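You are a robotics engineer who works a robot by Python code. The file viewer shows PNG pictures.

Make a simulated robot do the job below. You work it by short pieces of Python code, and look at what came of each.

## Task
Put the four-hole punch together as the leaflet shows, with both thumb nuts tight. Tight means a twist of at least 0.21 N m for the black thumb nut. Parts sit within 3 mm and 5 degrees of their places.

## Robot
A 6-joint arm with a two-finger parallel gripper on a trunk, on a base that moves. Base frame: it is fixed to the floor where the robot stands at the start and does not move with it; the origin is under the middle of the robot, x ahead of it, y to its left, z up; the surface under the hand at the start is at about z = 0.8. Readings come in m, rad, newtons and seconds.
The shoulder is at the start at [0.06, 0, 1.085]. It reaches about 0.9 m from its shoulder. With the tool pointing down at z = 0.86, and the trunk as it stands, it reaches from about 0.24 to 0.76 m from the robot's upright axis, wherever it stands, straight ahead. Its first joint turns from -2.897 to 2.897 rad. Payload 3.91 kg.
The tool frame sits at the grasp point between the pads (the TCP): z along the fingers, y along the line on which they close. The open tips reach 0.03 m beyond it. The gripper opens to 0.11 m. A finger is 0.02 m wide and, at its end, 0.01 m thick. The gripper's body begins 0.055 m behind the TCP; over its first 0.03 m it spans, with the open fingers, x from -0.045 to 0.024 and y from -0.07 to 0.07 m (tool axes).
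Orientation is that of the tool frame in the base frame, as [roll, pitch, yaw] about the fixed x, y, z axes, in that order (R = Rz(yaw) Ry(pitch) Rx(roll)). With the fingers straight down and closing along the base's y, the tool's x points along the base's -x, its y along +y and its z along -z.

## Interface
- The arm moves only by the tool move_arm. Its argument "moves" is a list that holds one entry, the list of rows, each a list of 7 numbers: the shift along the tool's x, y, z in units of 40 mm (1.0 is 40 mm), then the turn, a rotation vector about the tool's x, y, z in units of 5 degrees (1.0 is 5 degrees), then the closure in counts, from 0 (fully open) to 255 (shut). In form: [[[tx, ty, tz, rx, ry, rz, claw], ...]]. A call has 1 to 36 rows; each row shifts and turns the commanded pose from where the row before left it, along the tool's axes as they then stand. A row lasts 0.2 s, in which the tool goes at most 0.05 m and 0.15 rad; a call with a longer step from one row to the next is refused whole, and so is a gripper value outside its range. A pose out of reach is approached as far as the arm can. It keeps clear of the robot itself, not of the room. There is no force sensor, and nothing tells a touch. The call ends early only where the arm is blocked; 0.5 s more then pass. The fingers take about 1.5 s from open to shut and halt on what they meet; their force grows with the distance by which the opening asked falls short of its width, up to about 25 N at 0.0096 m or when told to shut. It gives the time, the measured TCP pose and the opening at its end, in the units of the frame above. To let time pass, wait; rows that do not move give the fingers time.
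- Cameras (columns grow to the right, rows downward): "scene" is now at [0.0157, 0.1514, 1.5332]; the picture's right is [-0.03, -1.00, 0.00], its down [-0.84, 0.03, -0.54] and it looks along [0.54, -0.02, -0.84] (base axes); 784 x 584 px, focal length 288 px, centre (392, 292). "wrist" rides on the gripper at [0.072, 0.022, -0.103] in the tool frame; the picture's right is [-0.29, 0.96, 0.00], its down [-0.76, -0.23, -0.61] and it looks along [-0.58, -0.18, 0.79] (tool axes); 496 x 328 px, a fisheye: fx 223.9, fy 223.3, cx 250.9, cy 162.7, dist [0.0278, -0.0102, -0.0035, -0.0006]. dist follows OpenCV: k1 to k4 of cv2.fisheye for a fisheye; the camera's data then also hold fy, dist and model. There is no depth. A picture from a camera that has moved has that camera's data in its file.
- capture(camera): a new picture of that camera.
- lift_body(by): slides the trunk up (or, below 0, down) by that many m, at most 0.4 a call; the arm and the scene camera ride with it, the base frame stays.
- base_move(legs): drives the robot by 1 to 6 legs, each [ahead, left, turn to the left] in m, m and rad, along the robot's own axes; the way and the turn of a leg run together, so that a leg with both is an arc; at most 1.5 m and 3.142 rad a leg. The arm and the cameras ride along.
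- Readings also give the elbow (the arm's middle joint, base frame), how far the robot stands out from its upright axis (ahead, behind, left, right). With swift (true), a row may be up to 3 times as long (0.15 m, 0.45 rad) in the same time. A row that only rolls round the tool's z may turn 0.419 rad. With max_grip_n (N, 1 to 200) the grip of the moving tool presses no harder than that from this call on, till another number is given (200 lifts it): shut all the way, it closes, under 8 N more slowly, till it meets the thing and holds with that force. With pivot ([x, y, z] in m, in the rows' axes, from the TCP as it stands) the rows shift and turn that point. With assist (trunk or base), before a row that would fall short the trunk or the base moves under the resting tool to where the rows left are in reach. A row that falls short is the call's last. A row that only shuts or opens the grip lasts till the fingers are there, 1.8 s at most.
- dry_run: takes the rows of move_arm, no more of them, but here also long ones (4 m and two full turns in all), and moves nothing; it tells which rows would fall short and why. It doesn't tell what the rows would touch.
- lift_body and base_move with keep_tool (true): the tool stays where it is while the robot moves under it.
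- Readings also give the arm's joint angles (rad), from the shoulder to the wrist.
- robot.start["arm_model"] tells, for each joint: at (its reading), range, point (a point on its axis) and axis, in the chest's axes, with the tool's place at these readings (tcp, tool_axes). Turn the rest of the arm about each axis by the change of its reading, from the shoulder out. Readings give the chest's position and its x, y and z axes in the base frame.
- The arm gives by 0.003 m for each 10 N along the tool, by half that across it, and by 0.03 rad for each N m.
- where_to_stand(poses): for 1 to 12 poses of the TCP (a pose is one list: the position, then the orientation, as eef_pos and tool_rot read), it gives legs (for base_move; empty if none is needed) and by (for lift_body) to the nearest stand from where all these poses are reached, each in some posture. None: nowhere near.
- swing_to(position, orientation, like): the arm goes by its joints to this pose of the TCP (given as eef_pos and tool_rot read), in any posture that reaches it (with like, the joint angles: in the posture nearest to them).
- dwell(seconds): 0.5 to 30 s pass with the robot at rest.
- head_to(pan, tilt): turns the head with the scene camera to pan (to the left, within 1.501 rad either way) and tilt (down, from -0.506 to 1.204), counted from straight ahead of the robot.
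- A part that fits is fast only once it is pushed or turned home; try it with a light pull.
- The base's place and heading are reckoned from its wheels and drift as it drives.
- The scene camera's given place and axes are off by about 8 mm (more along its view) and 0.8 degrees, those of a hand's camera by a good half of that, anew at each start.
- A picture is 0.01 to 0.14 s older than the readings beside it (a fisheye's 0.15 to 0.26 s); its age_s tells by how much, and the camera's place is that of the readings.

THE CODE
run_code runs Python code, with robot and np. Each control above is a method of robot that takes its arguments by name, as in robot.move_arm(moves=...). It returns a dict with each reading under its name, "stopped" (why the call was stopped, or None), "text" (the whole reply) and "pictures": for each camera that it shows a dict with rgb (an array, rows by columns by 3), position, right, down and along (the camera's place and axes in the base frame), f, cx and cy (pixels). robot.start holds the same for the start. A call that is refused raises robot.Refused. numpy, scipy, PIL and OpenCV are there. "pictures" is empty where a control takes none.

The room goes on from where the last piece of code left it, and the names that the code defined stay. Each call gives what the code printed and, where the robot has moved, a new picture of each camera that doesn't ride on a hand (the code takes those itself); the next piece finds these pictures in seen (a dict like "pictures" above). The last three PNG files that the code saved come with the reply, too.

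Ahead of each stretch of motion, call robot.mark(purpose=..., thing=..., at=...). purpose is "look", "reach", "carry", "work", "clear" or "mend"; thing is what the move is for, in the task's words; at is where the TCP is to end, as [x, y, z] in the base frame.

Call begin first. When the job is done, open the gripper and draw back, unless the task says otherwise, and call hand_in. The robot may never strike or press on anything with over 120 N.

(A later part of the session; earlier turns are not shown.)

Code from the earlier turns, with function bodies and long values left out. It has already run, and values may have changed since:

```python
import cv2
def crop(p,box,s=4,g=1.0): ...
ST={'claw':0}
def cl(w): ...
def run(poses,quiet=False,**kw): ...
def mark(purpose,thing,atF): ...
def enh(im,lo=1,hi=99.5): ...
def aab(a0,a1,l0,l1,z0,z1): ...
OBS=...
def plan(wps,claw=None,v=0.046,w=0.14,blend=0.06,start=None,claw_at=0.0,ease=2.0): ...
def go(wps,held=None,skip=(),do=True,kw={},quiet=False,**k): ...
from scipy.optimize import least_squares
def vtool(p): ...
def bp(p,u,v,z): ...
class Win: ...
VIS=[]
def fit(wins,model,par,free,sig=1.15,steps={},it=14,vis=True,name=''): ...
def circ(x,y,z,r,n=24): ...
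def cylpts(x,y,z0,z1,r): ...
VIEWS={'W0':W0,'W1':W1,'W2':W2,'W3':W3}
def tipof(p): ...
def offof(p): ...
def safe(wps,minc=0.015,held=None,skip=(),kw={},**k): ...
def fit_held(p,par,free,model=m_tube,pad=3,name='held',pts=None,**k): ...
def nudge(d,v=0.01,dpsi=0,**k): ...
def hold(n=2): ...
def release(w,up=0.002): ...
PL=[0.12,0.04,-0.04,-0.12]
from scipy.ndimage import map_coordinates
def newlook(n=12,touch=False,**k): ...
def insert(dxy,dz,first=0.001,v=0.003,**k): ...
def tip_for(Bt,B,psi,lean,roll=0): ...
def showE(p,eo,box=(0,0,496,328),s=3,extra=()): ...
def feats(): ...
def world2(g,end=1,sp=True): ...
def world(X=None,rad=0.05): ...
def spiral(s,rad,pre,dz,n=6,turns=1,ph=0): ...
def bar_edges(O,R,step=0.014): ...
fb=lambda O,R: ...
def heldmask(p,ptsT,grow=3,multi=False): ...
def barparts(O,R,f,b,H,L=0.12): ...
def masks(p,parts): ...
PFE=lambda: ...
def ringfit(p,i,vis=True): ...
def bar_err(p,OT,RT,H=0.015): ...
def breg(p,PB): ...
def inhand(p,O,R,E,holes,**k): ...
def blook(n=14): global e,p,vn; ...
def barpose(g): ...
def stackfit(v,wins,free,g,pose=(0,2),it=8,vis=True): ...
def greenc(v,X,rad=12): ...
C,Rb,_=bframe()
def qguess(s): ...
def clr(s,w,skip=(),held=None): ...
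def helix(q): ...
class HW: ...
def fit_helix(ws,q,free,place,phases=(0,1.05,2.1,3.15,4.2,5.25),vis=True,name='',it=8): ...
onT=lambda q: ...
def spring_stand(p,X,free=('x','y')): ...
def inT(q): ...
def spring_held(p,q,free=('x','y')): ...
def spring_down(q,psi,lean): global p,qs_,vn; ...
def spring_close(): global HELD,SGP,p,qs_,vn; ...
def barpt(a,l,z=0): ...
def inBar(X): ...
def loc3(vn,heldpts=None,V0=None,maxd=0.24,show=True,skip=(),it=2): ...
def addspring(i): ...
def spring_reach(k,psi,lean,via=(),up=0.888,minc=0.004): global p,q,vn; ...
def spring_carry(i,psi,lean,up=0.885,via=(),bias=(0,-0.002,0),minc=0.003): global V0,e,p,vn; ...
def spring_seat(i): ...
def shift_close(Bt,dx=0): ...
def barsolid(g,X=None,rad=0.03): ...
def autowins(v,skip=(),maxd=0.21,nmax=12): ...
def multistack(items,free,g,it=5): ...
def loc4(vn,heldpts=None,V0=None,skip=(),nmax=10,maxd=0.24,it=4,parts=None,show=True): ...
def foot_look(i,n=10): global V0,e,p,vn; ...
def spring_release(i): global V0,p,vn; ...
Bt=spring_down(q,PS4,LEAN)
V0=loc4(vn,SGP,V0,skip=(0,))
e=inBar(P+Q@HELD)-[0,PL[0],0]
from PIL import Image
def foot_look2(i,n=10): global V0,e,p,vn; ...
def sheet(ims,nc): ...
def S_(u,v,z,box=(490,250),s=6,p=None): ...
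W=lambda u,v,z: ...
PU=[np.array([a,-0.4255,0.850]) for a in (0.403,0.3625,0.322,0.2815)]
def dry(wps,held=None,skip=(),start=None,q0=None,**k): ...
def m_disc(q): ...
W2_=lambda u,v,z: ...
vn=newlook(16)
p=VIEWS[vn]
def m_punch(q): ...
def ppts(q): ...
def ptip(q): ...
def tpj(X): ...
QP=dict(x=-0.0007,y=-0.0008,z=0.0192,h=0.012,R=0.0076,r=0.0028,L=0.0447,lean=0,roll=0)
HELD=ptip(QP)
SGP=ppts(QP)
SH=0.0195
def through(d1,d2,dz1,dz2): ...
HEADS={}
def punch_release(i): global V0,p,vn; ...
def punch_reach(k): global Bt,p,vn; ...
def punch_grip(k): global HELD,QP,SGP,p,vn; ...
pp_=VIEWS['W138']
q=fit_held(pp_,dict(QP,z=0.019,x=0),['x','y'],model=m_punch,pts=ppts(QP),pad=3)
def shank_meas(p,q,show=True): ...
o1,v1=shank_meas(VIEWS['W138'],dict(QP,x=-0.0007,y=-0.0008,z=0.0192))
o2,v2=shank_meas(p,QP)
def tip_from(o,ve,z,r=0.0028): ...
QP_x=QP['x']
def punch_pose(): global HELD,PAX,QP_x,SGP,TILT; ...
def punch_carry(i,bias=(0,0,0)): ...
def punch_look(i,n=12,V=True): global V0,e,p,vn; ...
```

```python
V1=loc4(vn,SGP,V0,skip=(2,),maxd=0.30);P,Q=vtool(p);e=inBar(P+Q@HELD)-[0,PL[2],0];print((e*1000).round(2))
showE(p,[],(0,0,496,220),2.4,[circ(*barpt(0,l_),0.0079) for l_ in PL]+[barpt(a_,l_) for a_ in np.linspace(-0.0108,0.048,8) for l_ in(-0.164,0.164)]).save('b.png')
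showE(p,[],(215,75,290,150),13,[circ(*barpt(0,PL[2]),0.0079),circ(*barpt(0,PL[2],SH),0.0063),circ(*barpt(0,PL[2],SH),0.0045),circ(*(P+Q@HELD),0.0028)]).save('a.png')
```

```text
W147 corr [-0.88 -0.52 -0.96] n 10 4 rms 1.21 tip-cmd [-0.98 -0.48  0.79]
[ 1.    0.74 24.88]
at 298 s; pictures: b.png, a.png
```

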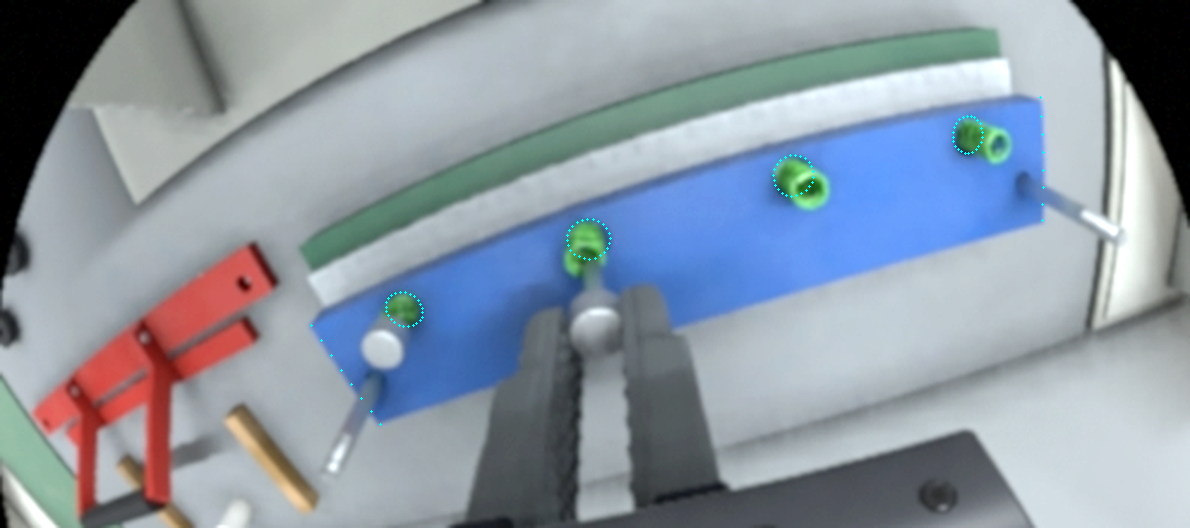

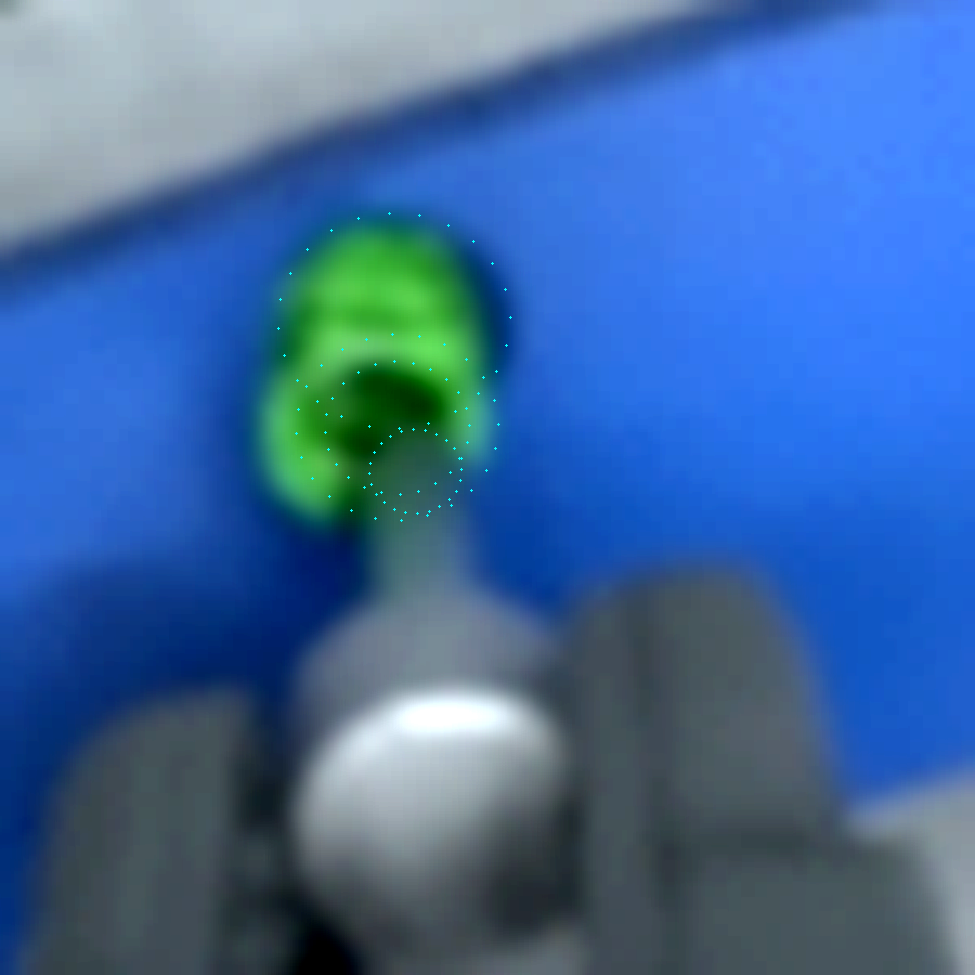

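```python
V0=V1
def punch_look(i,n=12,V=True):
    global vn,p,V0,e
    vn=newlook(n);p=VIEWS[vn];V0=loc4(vn,SGP,V0 if V else None,skip=(i,),maxd=0.30 if i in(1,2) else 0.24);P,Q=vtool(p);e=inBar(P+Q@HELD)-[0,PL[i],0];print('tip-bore',(e*1000).round(2),'tilt',np.degrees((Q@PAX)[:2]).round(2))
    showE(p,[],(215,75,290,150),13,[circ(*barpt(0,PL[i]),0.0079),circ(*barpt(0,PL[i],SH),0.0063),circ(*barpt(0,PL[i],SH),0.0045),circ(*(P+Q@HELD),0.0028)]).save('a.png')
insert((Rb@[-e[0],-0.0009-e[1],0])[:2],e[2]-SH+0.003,first=0.002,v=0.0025);punch_look(2)
```

```text
W148 corr [-2.04  0.18 -0.05] n 10 4 rms 1.18 tip-cmd [-0.59 -0.06  6.98]
tip-bore [ 0.61 -0.49 22.69] tilt [0.14 0.19]
at 299 s; pictures: scene, a.png
```

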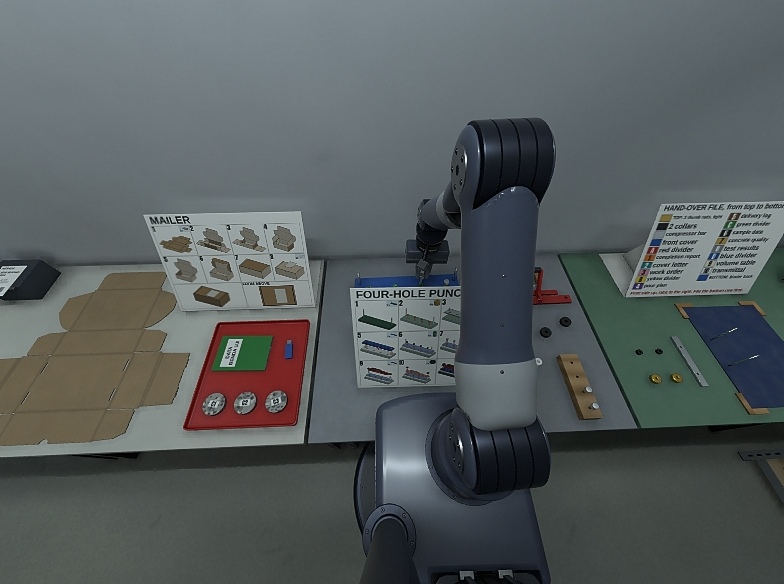

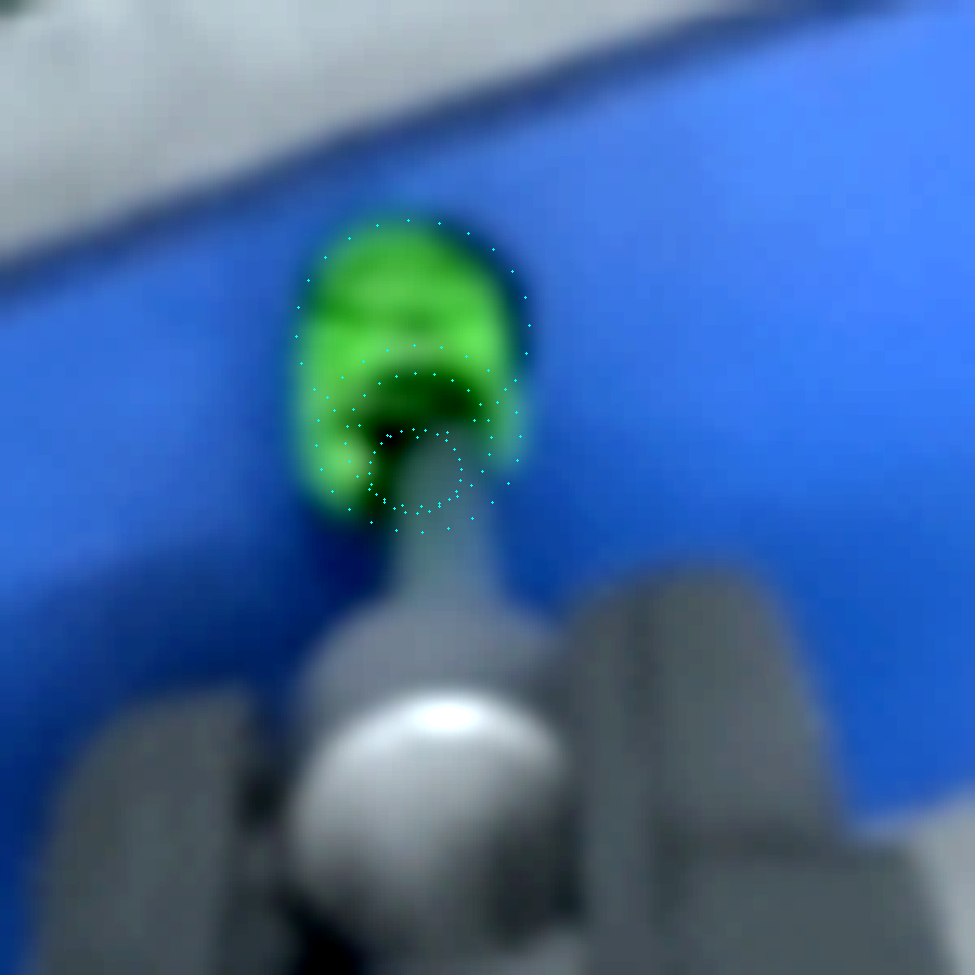

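```python
mark('mend','punch',barpt(0,PL[2],0.088))
nudge([0,0,0.009],v=0.006,quiet=True);run(hold(1),quiet=True);punch_look(2)
```

```text
W149 corr [-1.32  1.06 -1.64] n 10 4 rms 1.29 tip-cmd [-1.97 -0.62 -0.89]
tip-bore [-1.01 -1.06 23.82] tilt [-0.2   0.05]
at 301 s; pictures: scene, a.png
```

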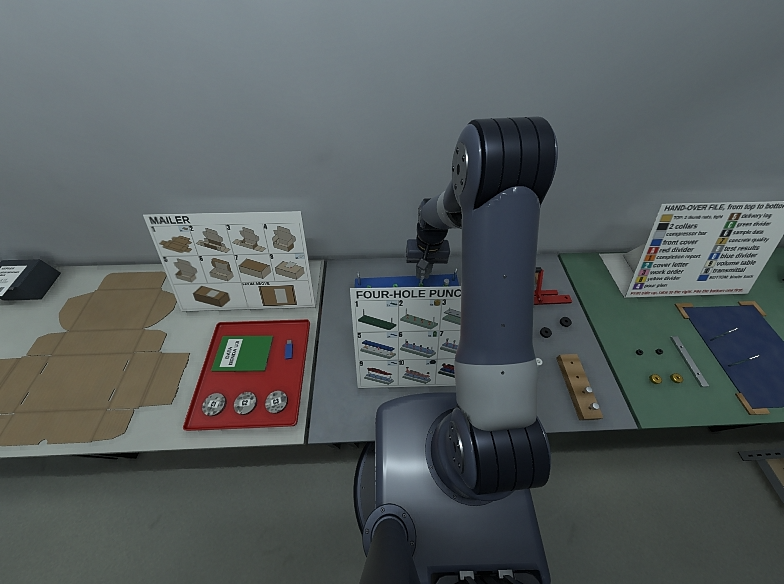

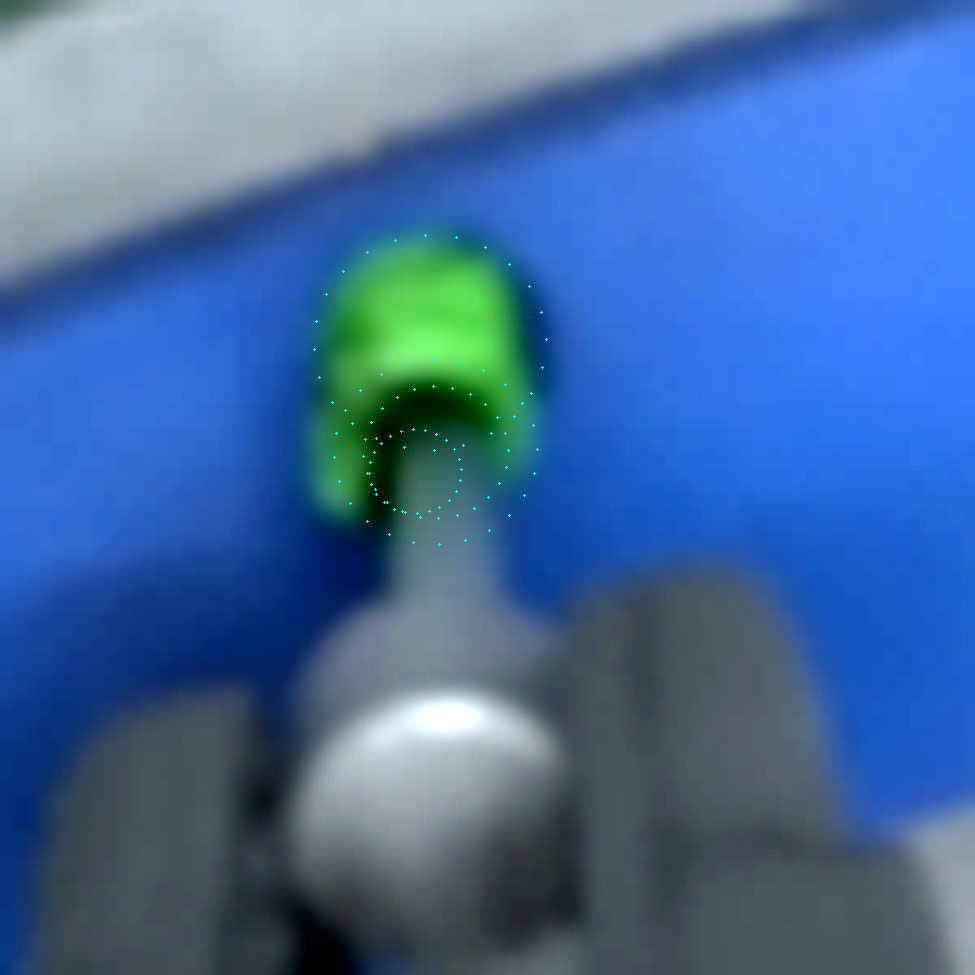

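```python
o2,v2=shank_meas(p,dict(QP,y=-0.0007));QP_x=QP['x']-0.0006;x=tip_from(o2,v2,0.0652);print(x*1000)
HELD=np.array([0.0012,-0.0008,0.0652]);H=np.array([0.0015,-0.0008,0.0205]);PAX=(HELD-H)/np.linalg.norm(HELD-H);SGP=np.vstack([cylpts(*H,0.032,0.0076),cylpts(HELD[0],HELD[1],0.031,0.0652,0.003)])
P,Q=vtool(p);e=inBar(P+Q@HELD)-[0,PL[2],0];print(e*1000)
def retilt(d,lean,roll,v=0.004):
    tipc=ST['p']+ST['R']@HELD;s=tip_for(tipc+d,HELD,ST['s'][3],lean,roll);r=go([s],v=v,w=0.02,quiet=True);return run(hold(1),quiet=True)
retilt(Rb@[-0.0003,-0.0012,0.0003],0.3,0);punch_look(2)
```

```text
[[110.0, 247.99, 10.5], [111.0, 248.09, 5.85], [112.0, 248.24, 6.28], [113.0, 248.46, 6.78], [114.0, 248.63, 7.04], [115.0, 248.69, 7.23], [116.0, 248.7, 7.35]] end 108.01
[ 0.4453 -1.2564  1.6542 -0.7975]
[-0.3959  0.6228 22.3767]
W150 corr [-1.15 -0.15 -0.77] n 10 4 rms 1.21 tip-cmd [-1.3  -0.62 -0.31]
tip-bore [-0.05 -0.4  23.26] tilt [-0.08  0.68]
at 302 s; pictures: scene, a.png
```

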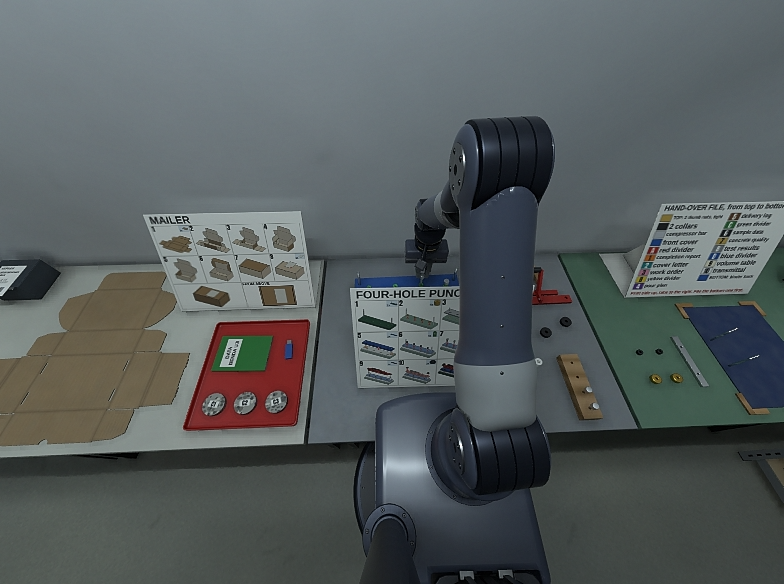

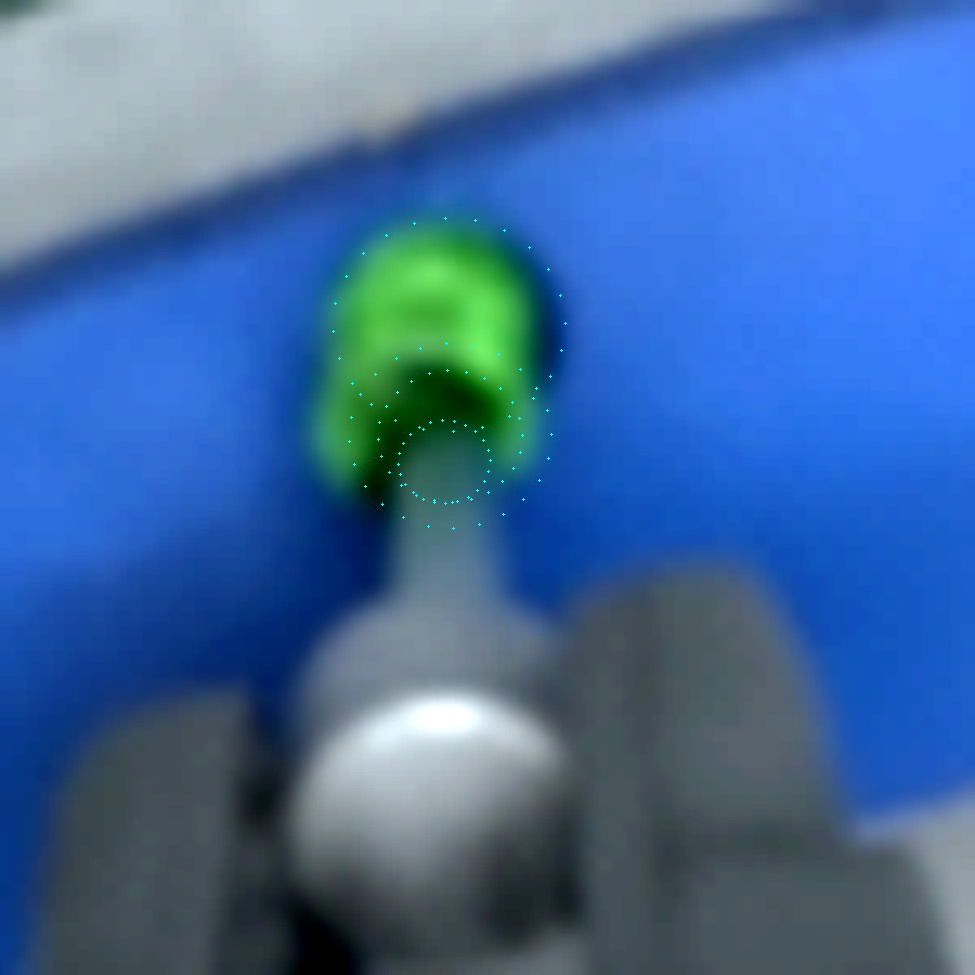

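```python
mark('carry','punch',barpt(0,PL[2],0.052))
def enter(d,dz,v=0.002):
    s=ST['s'].copy();s[:3]+=Rb@[d[0],d[1],0];s2=s.copy();s2[2]-=dz
    po=plan([s],ease=0)[0];po=po+po[-1:]+plan([s2],start=s,v=v,ease=0)[0];r=run(po+po[-1:],quiet=True);ST['s']=s2;return r
enter((-0.0011,-0.0008),0.0048);punch_look(2)
```

```text
W151 corr [-0.9   0.95 -0.55] n 10 4 rms 1.29 tip-cmd [-1.42  0.67  1.6 ]
tip-bore [-1.21 -0.03 20.37] tilt [-0.07  0.47]
at 303 s; pictures: scene, a.png
```

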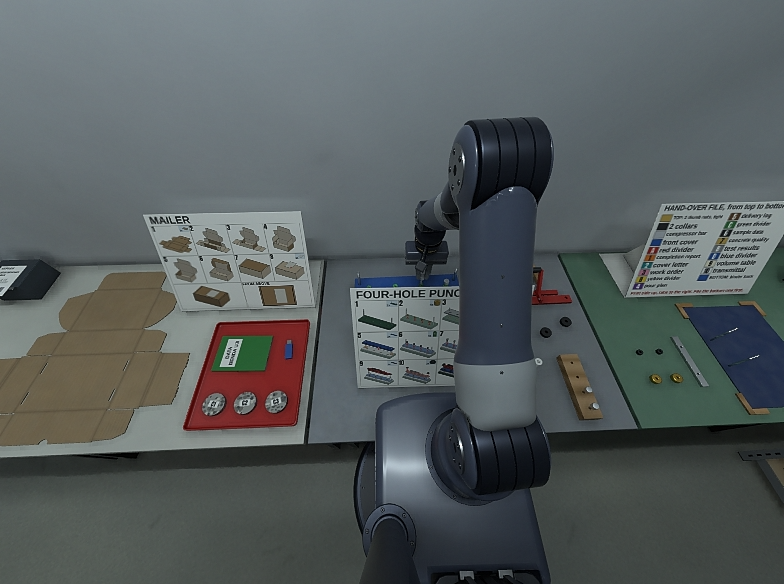

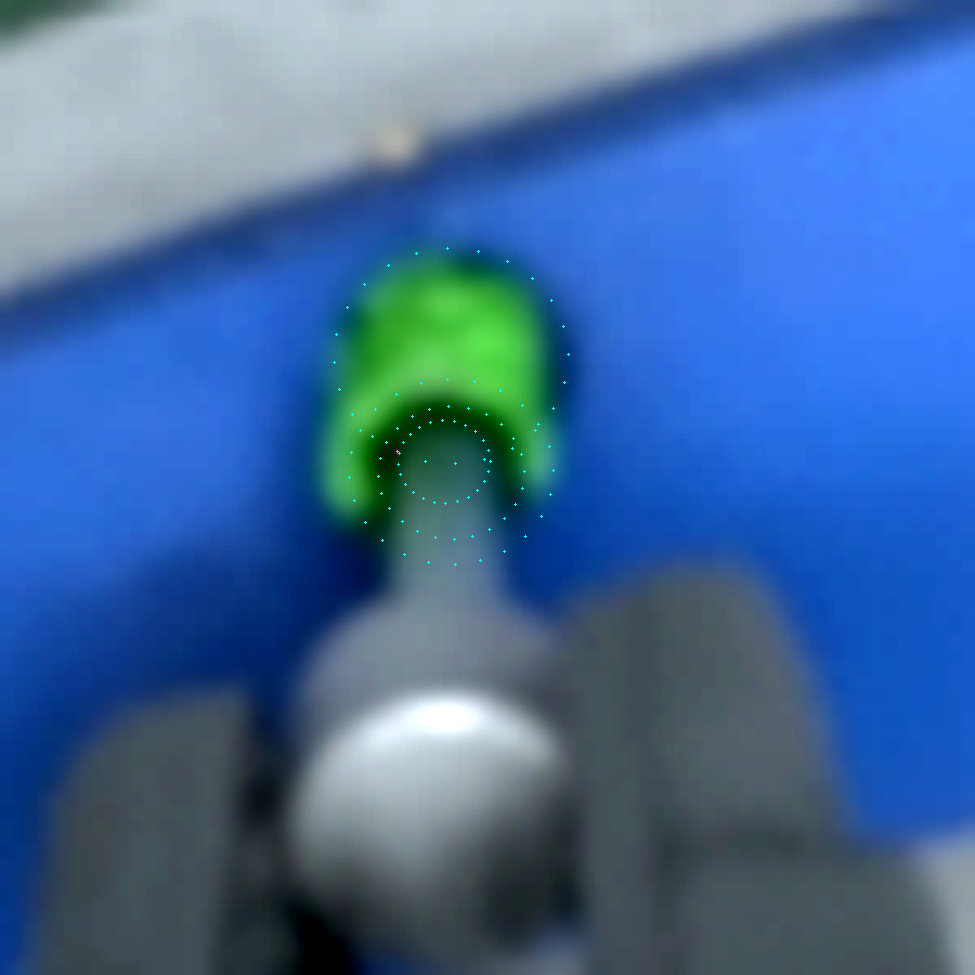

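```python
insert([0,0],0.004,first=0.001,v=0.003);punch_look(2)
if e[2]<0.0182:
    d=np.array([-0.0004-e[0],0.0001-e[1]])*0.8
    s=ST['s'].copy();s[:3]+=Rb@[d[0],d[1],-(e[2]+0.000)];go([s],v=0.005,quiet=True,ease=0);run(hold(1),quiet=True);punch_look(2)
```

```text
W152 corr [-0.7  -0.09  0.04] n 10 4 rms 1.32 tip-cmd [-1.83 -0.06  1.8 ]
tip-bore [-1.69 -0.7  16.57] tilt [-0.12  0.55]
W153 corr [-0.59  1.37 -1.5 ] n 10 4 rms 1.27 tip-cmd [-1.18 -0.16 -0.06]
tip-bore [-0.06 -0.21 -1.86] tilt [-0.2   0.52]
at 306 s; pictures: scene, a.png
```

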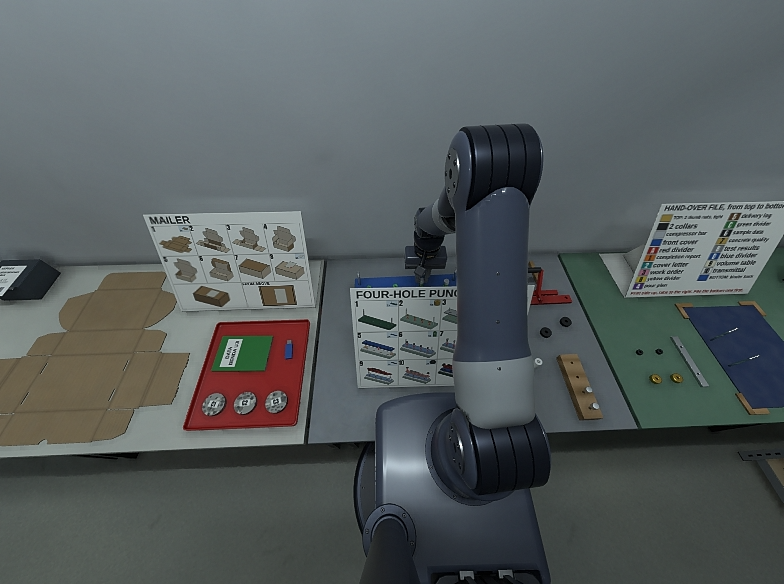

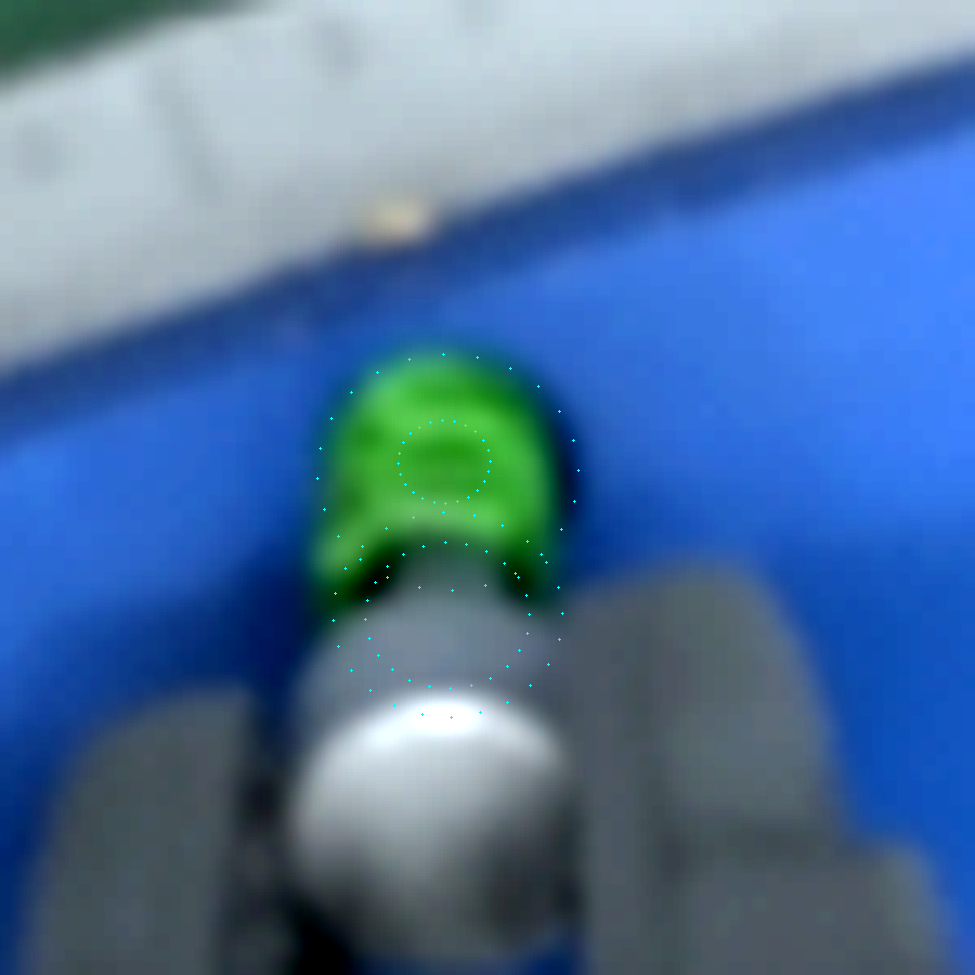

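```python
def into_bore(i,tgt=(0.0004,0.0002),rad=0.0005):
    s=ST['s'].copy();s[:3]+=Rb@[tgt[0]-e[0],tgt[1]-e[1],0];po=plan([s],ease=0)[0]
    po2,s2=spiral(s,rad,e[2]+0.0052,0.001,turns=1);r=run(po+po2,quiet=True);ST['s']=s2;punch_look(i)
into_bore(2)
if e[2]<-0.0054:
    insert([0,0],e[2]+0.0125,first=0.001,v=0.003);punch_look(2)
```

```text
W154 corr [-1.39 -1.02  0.27] n 10 4 rms 1.26 tip-cmd [-2.53 -0.43  1.3 ]
tip-bore [-0.94  0.02 -4.85] tilt [-0.15  0.55]
at 308 s; pictures: scene, a.png
```

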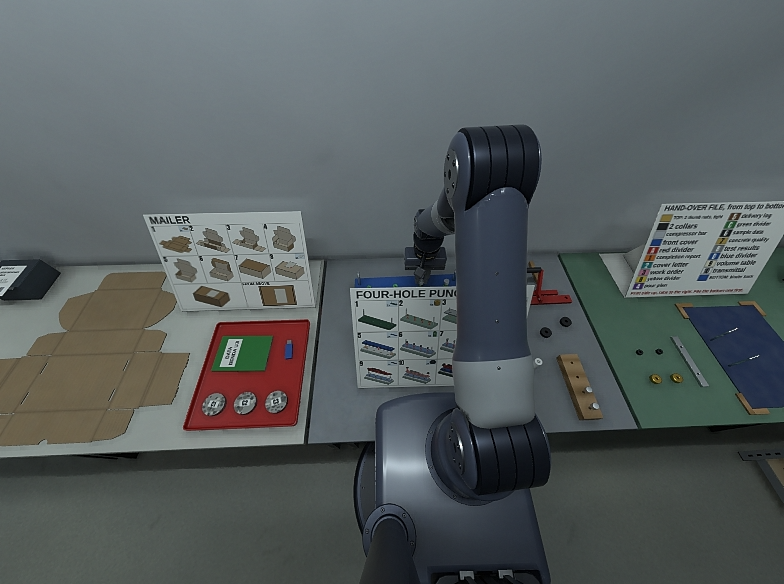

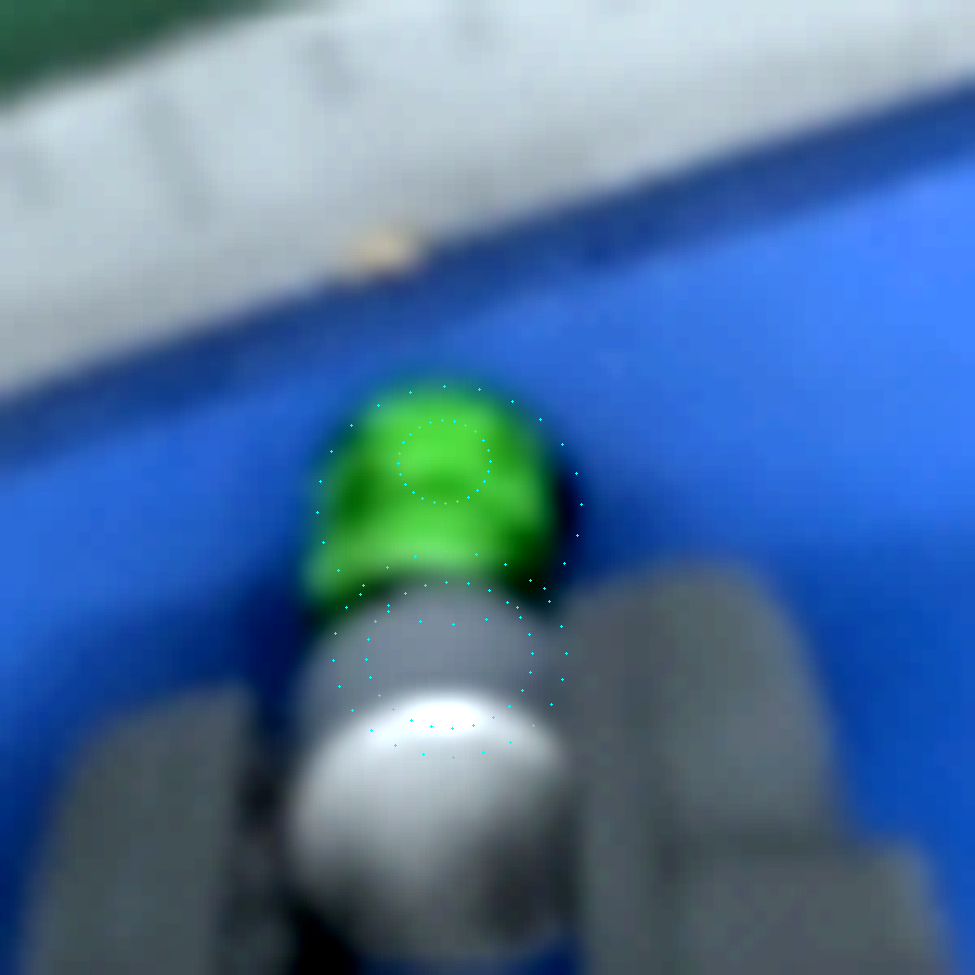

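```python
insert([0,0],0.0025,first=0.001,v=0.002);punch_look(2)
```

```text
W155 corr [-0.87  0.4  -0.47] n 10 4 rms 1.25 tip-cmd [-3.   -0.46  0.71]
tip-bore [-1.4  -0.04 -7.93] tilt [-0.14  0.47]
at 309 s; pictures: scene, a.png
```

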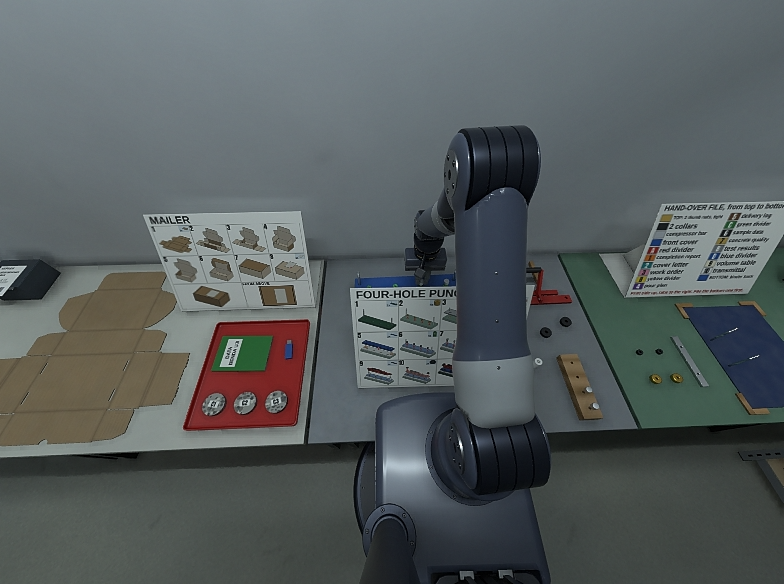

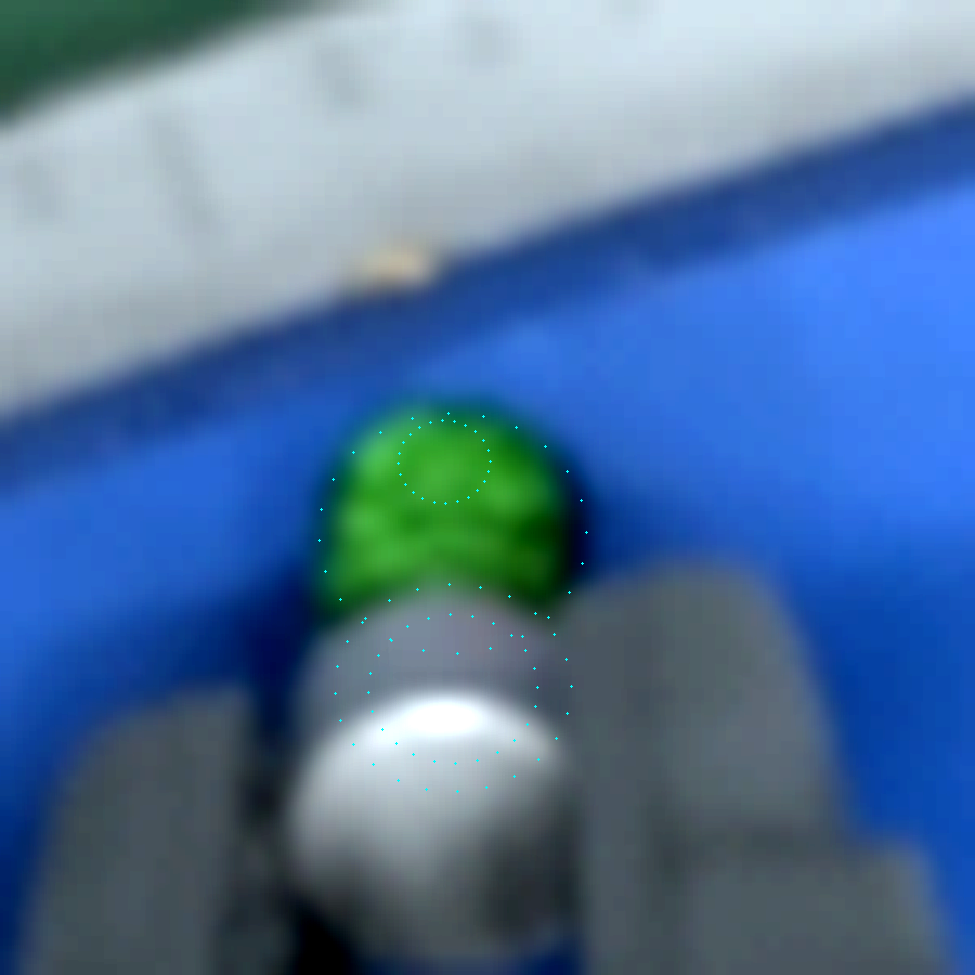

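```python
insert((Rb@[0.0005,0,0])[:2],0.004,first=0.001,v=0.003)
def punch_release(i):
    global vn,p,V0
    mark('clear','punch',barpt(0,PL[i],0.12))
    r=release(0.028,up=0);run(hold(1),quiet=True)
    X=barpt(0,PL[i]);OBS['spr%d'%i]=aab(X[0]-0.0076,X[0]+0.0076,X[1]-0.0076,X[1]+0.0076,X[2],X[2]+0.032)
    vn=newlook(10);p=VIEWS[vn];V0=loc4(vn,cylpts(0,0,0.019,0.05,0.008),V0,skip=(i,),maxd=0.30 if i in(1,2) else 0.24);VIS.clear()
    X=barpt(0,PL[i],0.0315);q=fit([Win(p,cylpts(X[0],X[1],X[2]-0.012,X[2],0.008),pad=3)],m_disc,dict(x=X[0],y=X[1],z=X[2],h=0.012,R=0.0076),['x','y'],name='head')
    HEADS[i]=inBar(np.array([q['x'],q['y'],q['z']]))-[0,PL[i],0];print('head top-bore',(HEADS[i]*1000).round(2))
    showE(p,[],(205,85,295,165),10,[circ(*barpt(0,PL[i]),0.0079),circ(*X,0.0076)]).save('b.png')
punch_release(2)
```

```text
W156 corr [-0.09  0.42 -1.57] n 10 2 rms 1.15 tip-cmd [-2.13 -3.55 -0.88]
head x=0.6440 y=-0.01241 rms 4.14
head top-bore [-0.25 -2.38 31.5 ]
at 310 s; pictures: scene, b.png
```

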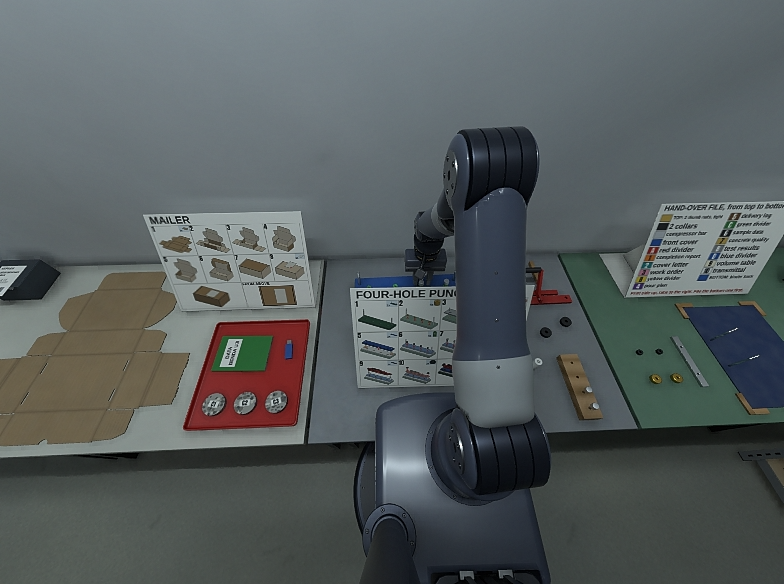

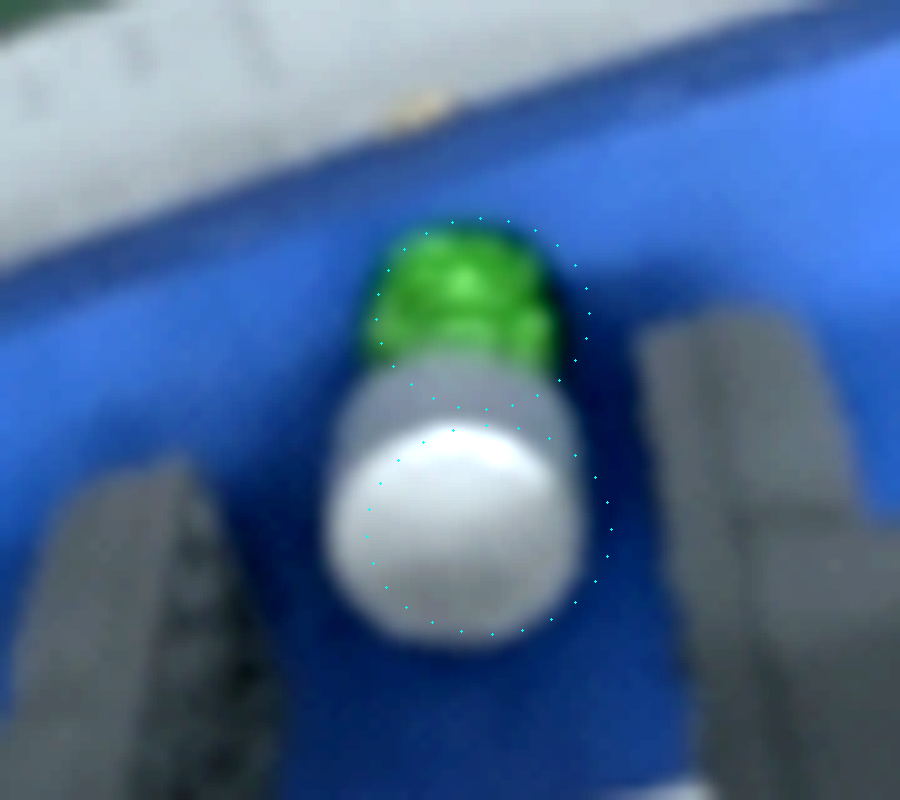

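```python
def punch_reach(k,off=(0,0.002)):
    global vn,p,Bt
    s0=ST['s'].copy();X=PU[k]
    mark('reach','punch',(X[0],X[1],0.869))
    wps=[(s0[0]-0.001,s0[1],0.935,0,0,0),(0.65,-0.32,0.948,0,0,0),(0.55,-0.415,0.935,0,0,0),(X[0],X[1]+off[1],0.905,0,0,0),(X[0],X[1]+off[1],0.8395,0,0,0)]
    r=safe(wps,minc=0.003,blend=[0.025,0.08,0.08,0.035],claw=cl(0.032),claw_at=0.3);run(hold(1),quiet=True)
    vn=newlook(12);p=VIEWS[vn];print(vn,tipof(p),offof(p));VIS.clear()
    q=dict(x=X[0],y=X[1],z=0.85,h=0.0118,R=0.0077)
    for _ in range(2): q=fit([Win(p,cylpts(q['x'],q['y'],0.838,0.85,0.008),pad=3)],m_disc,q,['x','y'],name='head')
    P,Q=vtool(p);Bt=Q.T@(np.array([q['x'],q['y'],0.85])-P);print('head top in tool',(Bt*1000).round(2))
    showE(p,[],(205,85,295,165),10,[circ(q['x'],q['y'],0.85,0.0077)]).save('a.png')
punch_reach(2)
```

```text
rows 19 ik 0.0000 lim 0.88 fing/pu2 6@18, fing/spr2 10@0, fing/rack 15@18, fing/pu3 23@18
t 315.1 meas [ 0.3243 -0.4222  0.8695] err mm [ 0.5 -2.2  0. ] rot err [ 0.32  0.11 -0.02] open 0.0324 q [1.19, 0.92, 0.0, 1.758, 0.002, 0.469, -1.194]
W157 [ 0.323  -0.4219  0.8391] [-0.0009 -0.0019 -0.0004]
head x=0.3213 y=-0.4221 rms 2.11
head x=0.3220 y=-0.4224 rms 2.72
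head top in tool [ 0.94 -0.38 19.12]
at 316 s; pictures: scene, a.png
```

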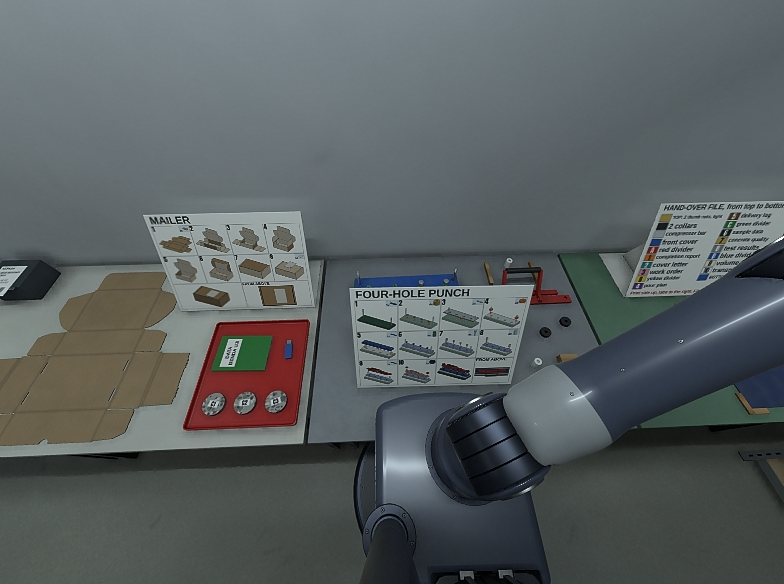

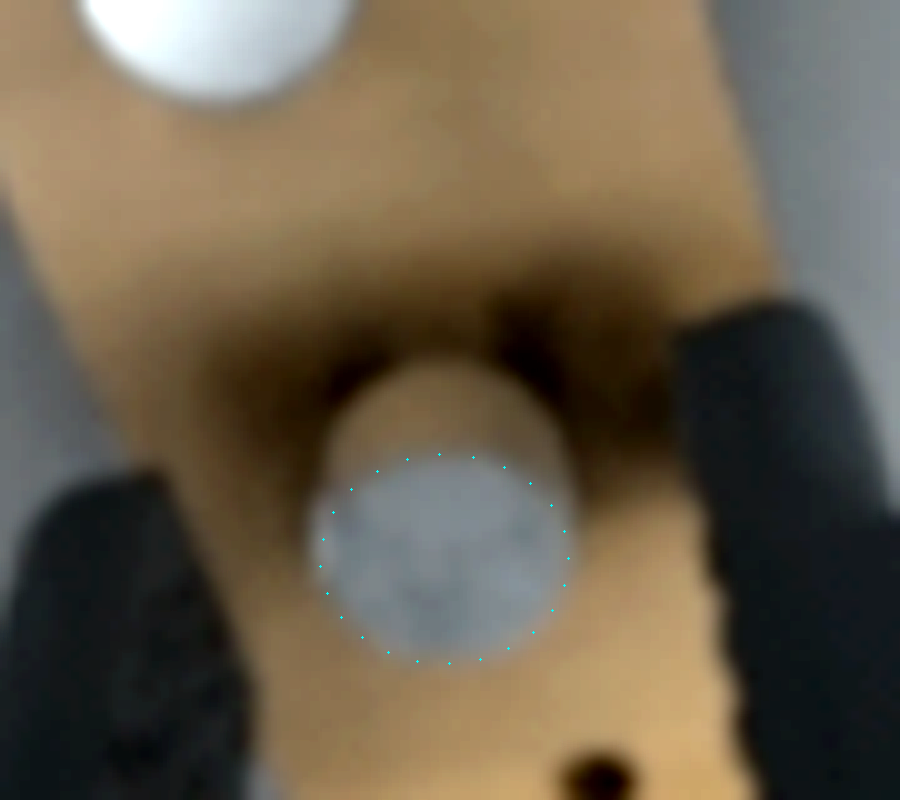

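```python
def punch_grip(k):
    global vn,p,QP,HELD,SGP,ZH
    ZH=Bt[2]
    if abs(Bt[1]+0.0007)>0.0009 or abs(Bt[0])>0.003 or abs(Bt[2]-0.019)>0.002:
        d=ST['R']@[Bt[0],Bt[1]+0.0007,0];d[2]=-(Bt[2]-0.0188);nudge(d,v=0.006,quiet=True);ZH=0.019
    r=run([(ST['p'],ST['R'],255)],max_grip_n=200,quiet=True);print('open',r['opening'])
    assert 0.013<r['opening']<0.016
    mark('carry','punch',barpt(0,PL[3-k],0.09))
    s0=ST['s'].copy()
    p1,s1=plan([(s0[0],s0[1],s0[2]+0.026,0,0,0)],v=0.009,ease=0)
    p2,s2=plan([(s0[0],s0[1],0.905,0,0,0)],start=s1,v=0.03,ease=0)
    r=run(p1+p2+p2[-1:],quiet=True);ST['s']=s2;OBS.pop('pu%d'%k,None)
    vn=newlook(16);p=VIEWS[vn];VIS.clear()
    q=dict(QP,z=ZH,x=0);q=fit_held(p,q,['x','y'],model=m_punch,pts=ppts(q),pad=3);QP=q
    punch_pose()
    im=np.array(enh(crop(p,(215,85,290,160),13,0.8)))
    for u in (tpj(np.vstack([circ(*HELD,0.0028),circ(q['x'],q['y'],q['z'],0.0076)]))-[215,85]+0.5)*13-0.5: cv2.circle(im,(int(u[0]),int(u[1])),1,(0,255,255),-1)
    Image.fromarray(im).save('a.png')
def punch_pose():
    global HELD,SGP,PAX,QP_x,TILT
    zt=ZH+0.0452;o2,v2=shank_meas(p,QP,False);QP_x=QP['x'];x=tip_from(o2,v2,zt);HELD=np.array([x[0],x[1],zt]);H=np.array([x[2]-0.0002,x[3]-0.0001,ZH]);PAX=(HELD-H)/np.linalg.norm(HELD-H)
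    SGP=np.vstack([cylpts(*H,0.031,0.0076),cylpts(HELD[0],HELD[1],0.031,zt,0.003)])
    TILT=(-np.degrees(PAX[0])+0.1,np.degrees(PAX[1])+0.3);print('tip',(HELD*1000).round(2),'tilt',np.round(TILT,2));TILT=tuple(t if abs(t)>0.8 else 0 for t in TILT)
punch_grip(2)
```

```text
open 0.0143
held x=0.00138 y=-0.00072 rms 1.84
tip [ 0.95 -1.5  64.32] tilt [ 0.39 -0.46]
at 318 s; pictures: scene, a.png
```

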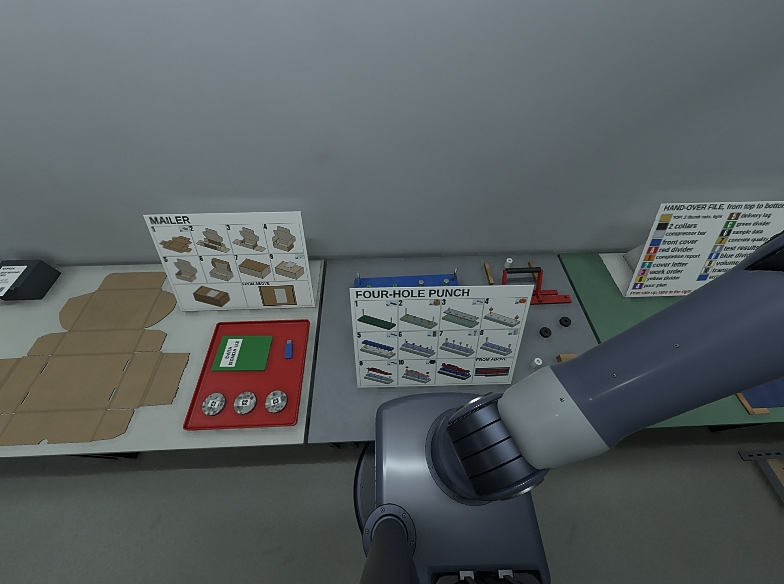

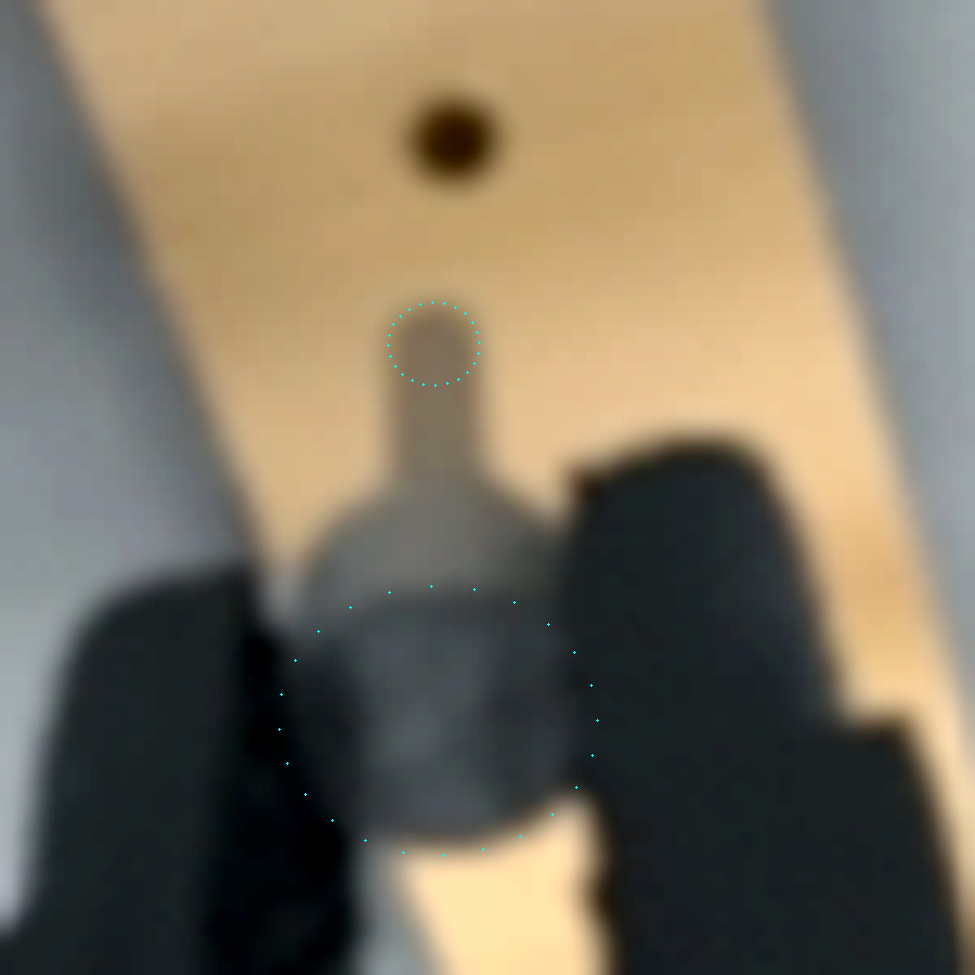

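```python
SH=0.0205
punch_carry(1,bias=(-0.0008,0.0005,0.0));punch_look(1,V=False)
showE(p,[],(0,0,496,220),2.4,[circ(*barpt(0,l_,0.032),0.0076) for l_ in PL[2:]]).save('b.png')
```

```text
rows 19 ik 0.0000 lim 0.88 held/spr1 4@18, held/stack 25@18, held/studR 26@12, held/spr2 29@15
t 323.2 meas [0.6431 0.0681 0.9421] err mm [ 1.  -2.8  1.6] rot err [0.26 0.06 0.03] open 0.0143 q [-0.257, 0.871, 0.0, 1.468, 0.009, 0.803, 0.25]
W159 corr [ 0.2  -0.02 -1.75] n 10 2 rms 1.23 tip-cmd [ 0.16 -2.58 -1.1 ]
tip-bore [ 0.77 -2.86 24.39] tilt [ 0.2  -0.32]
at 324 s; pictures: scene, a.png, b.png
```

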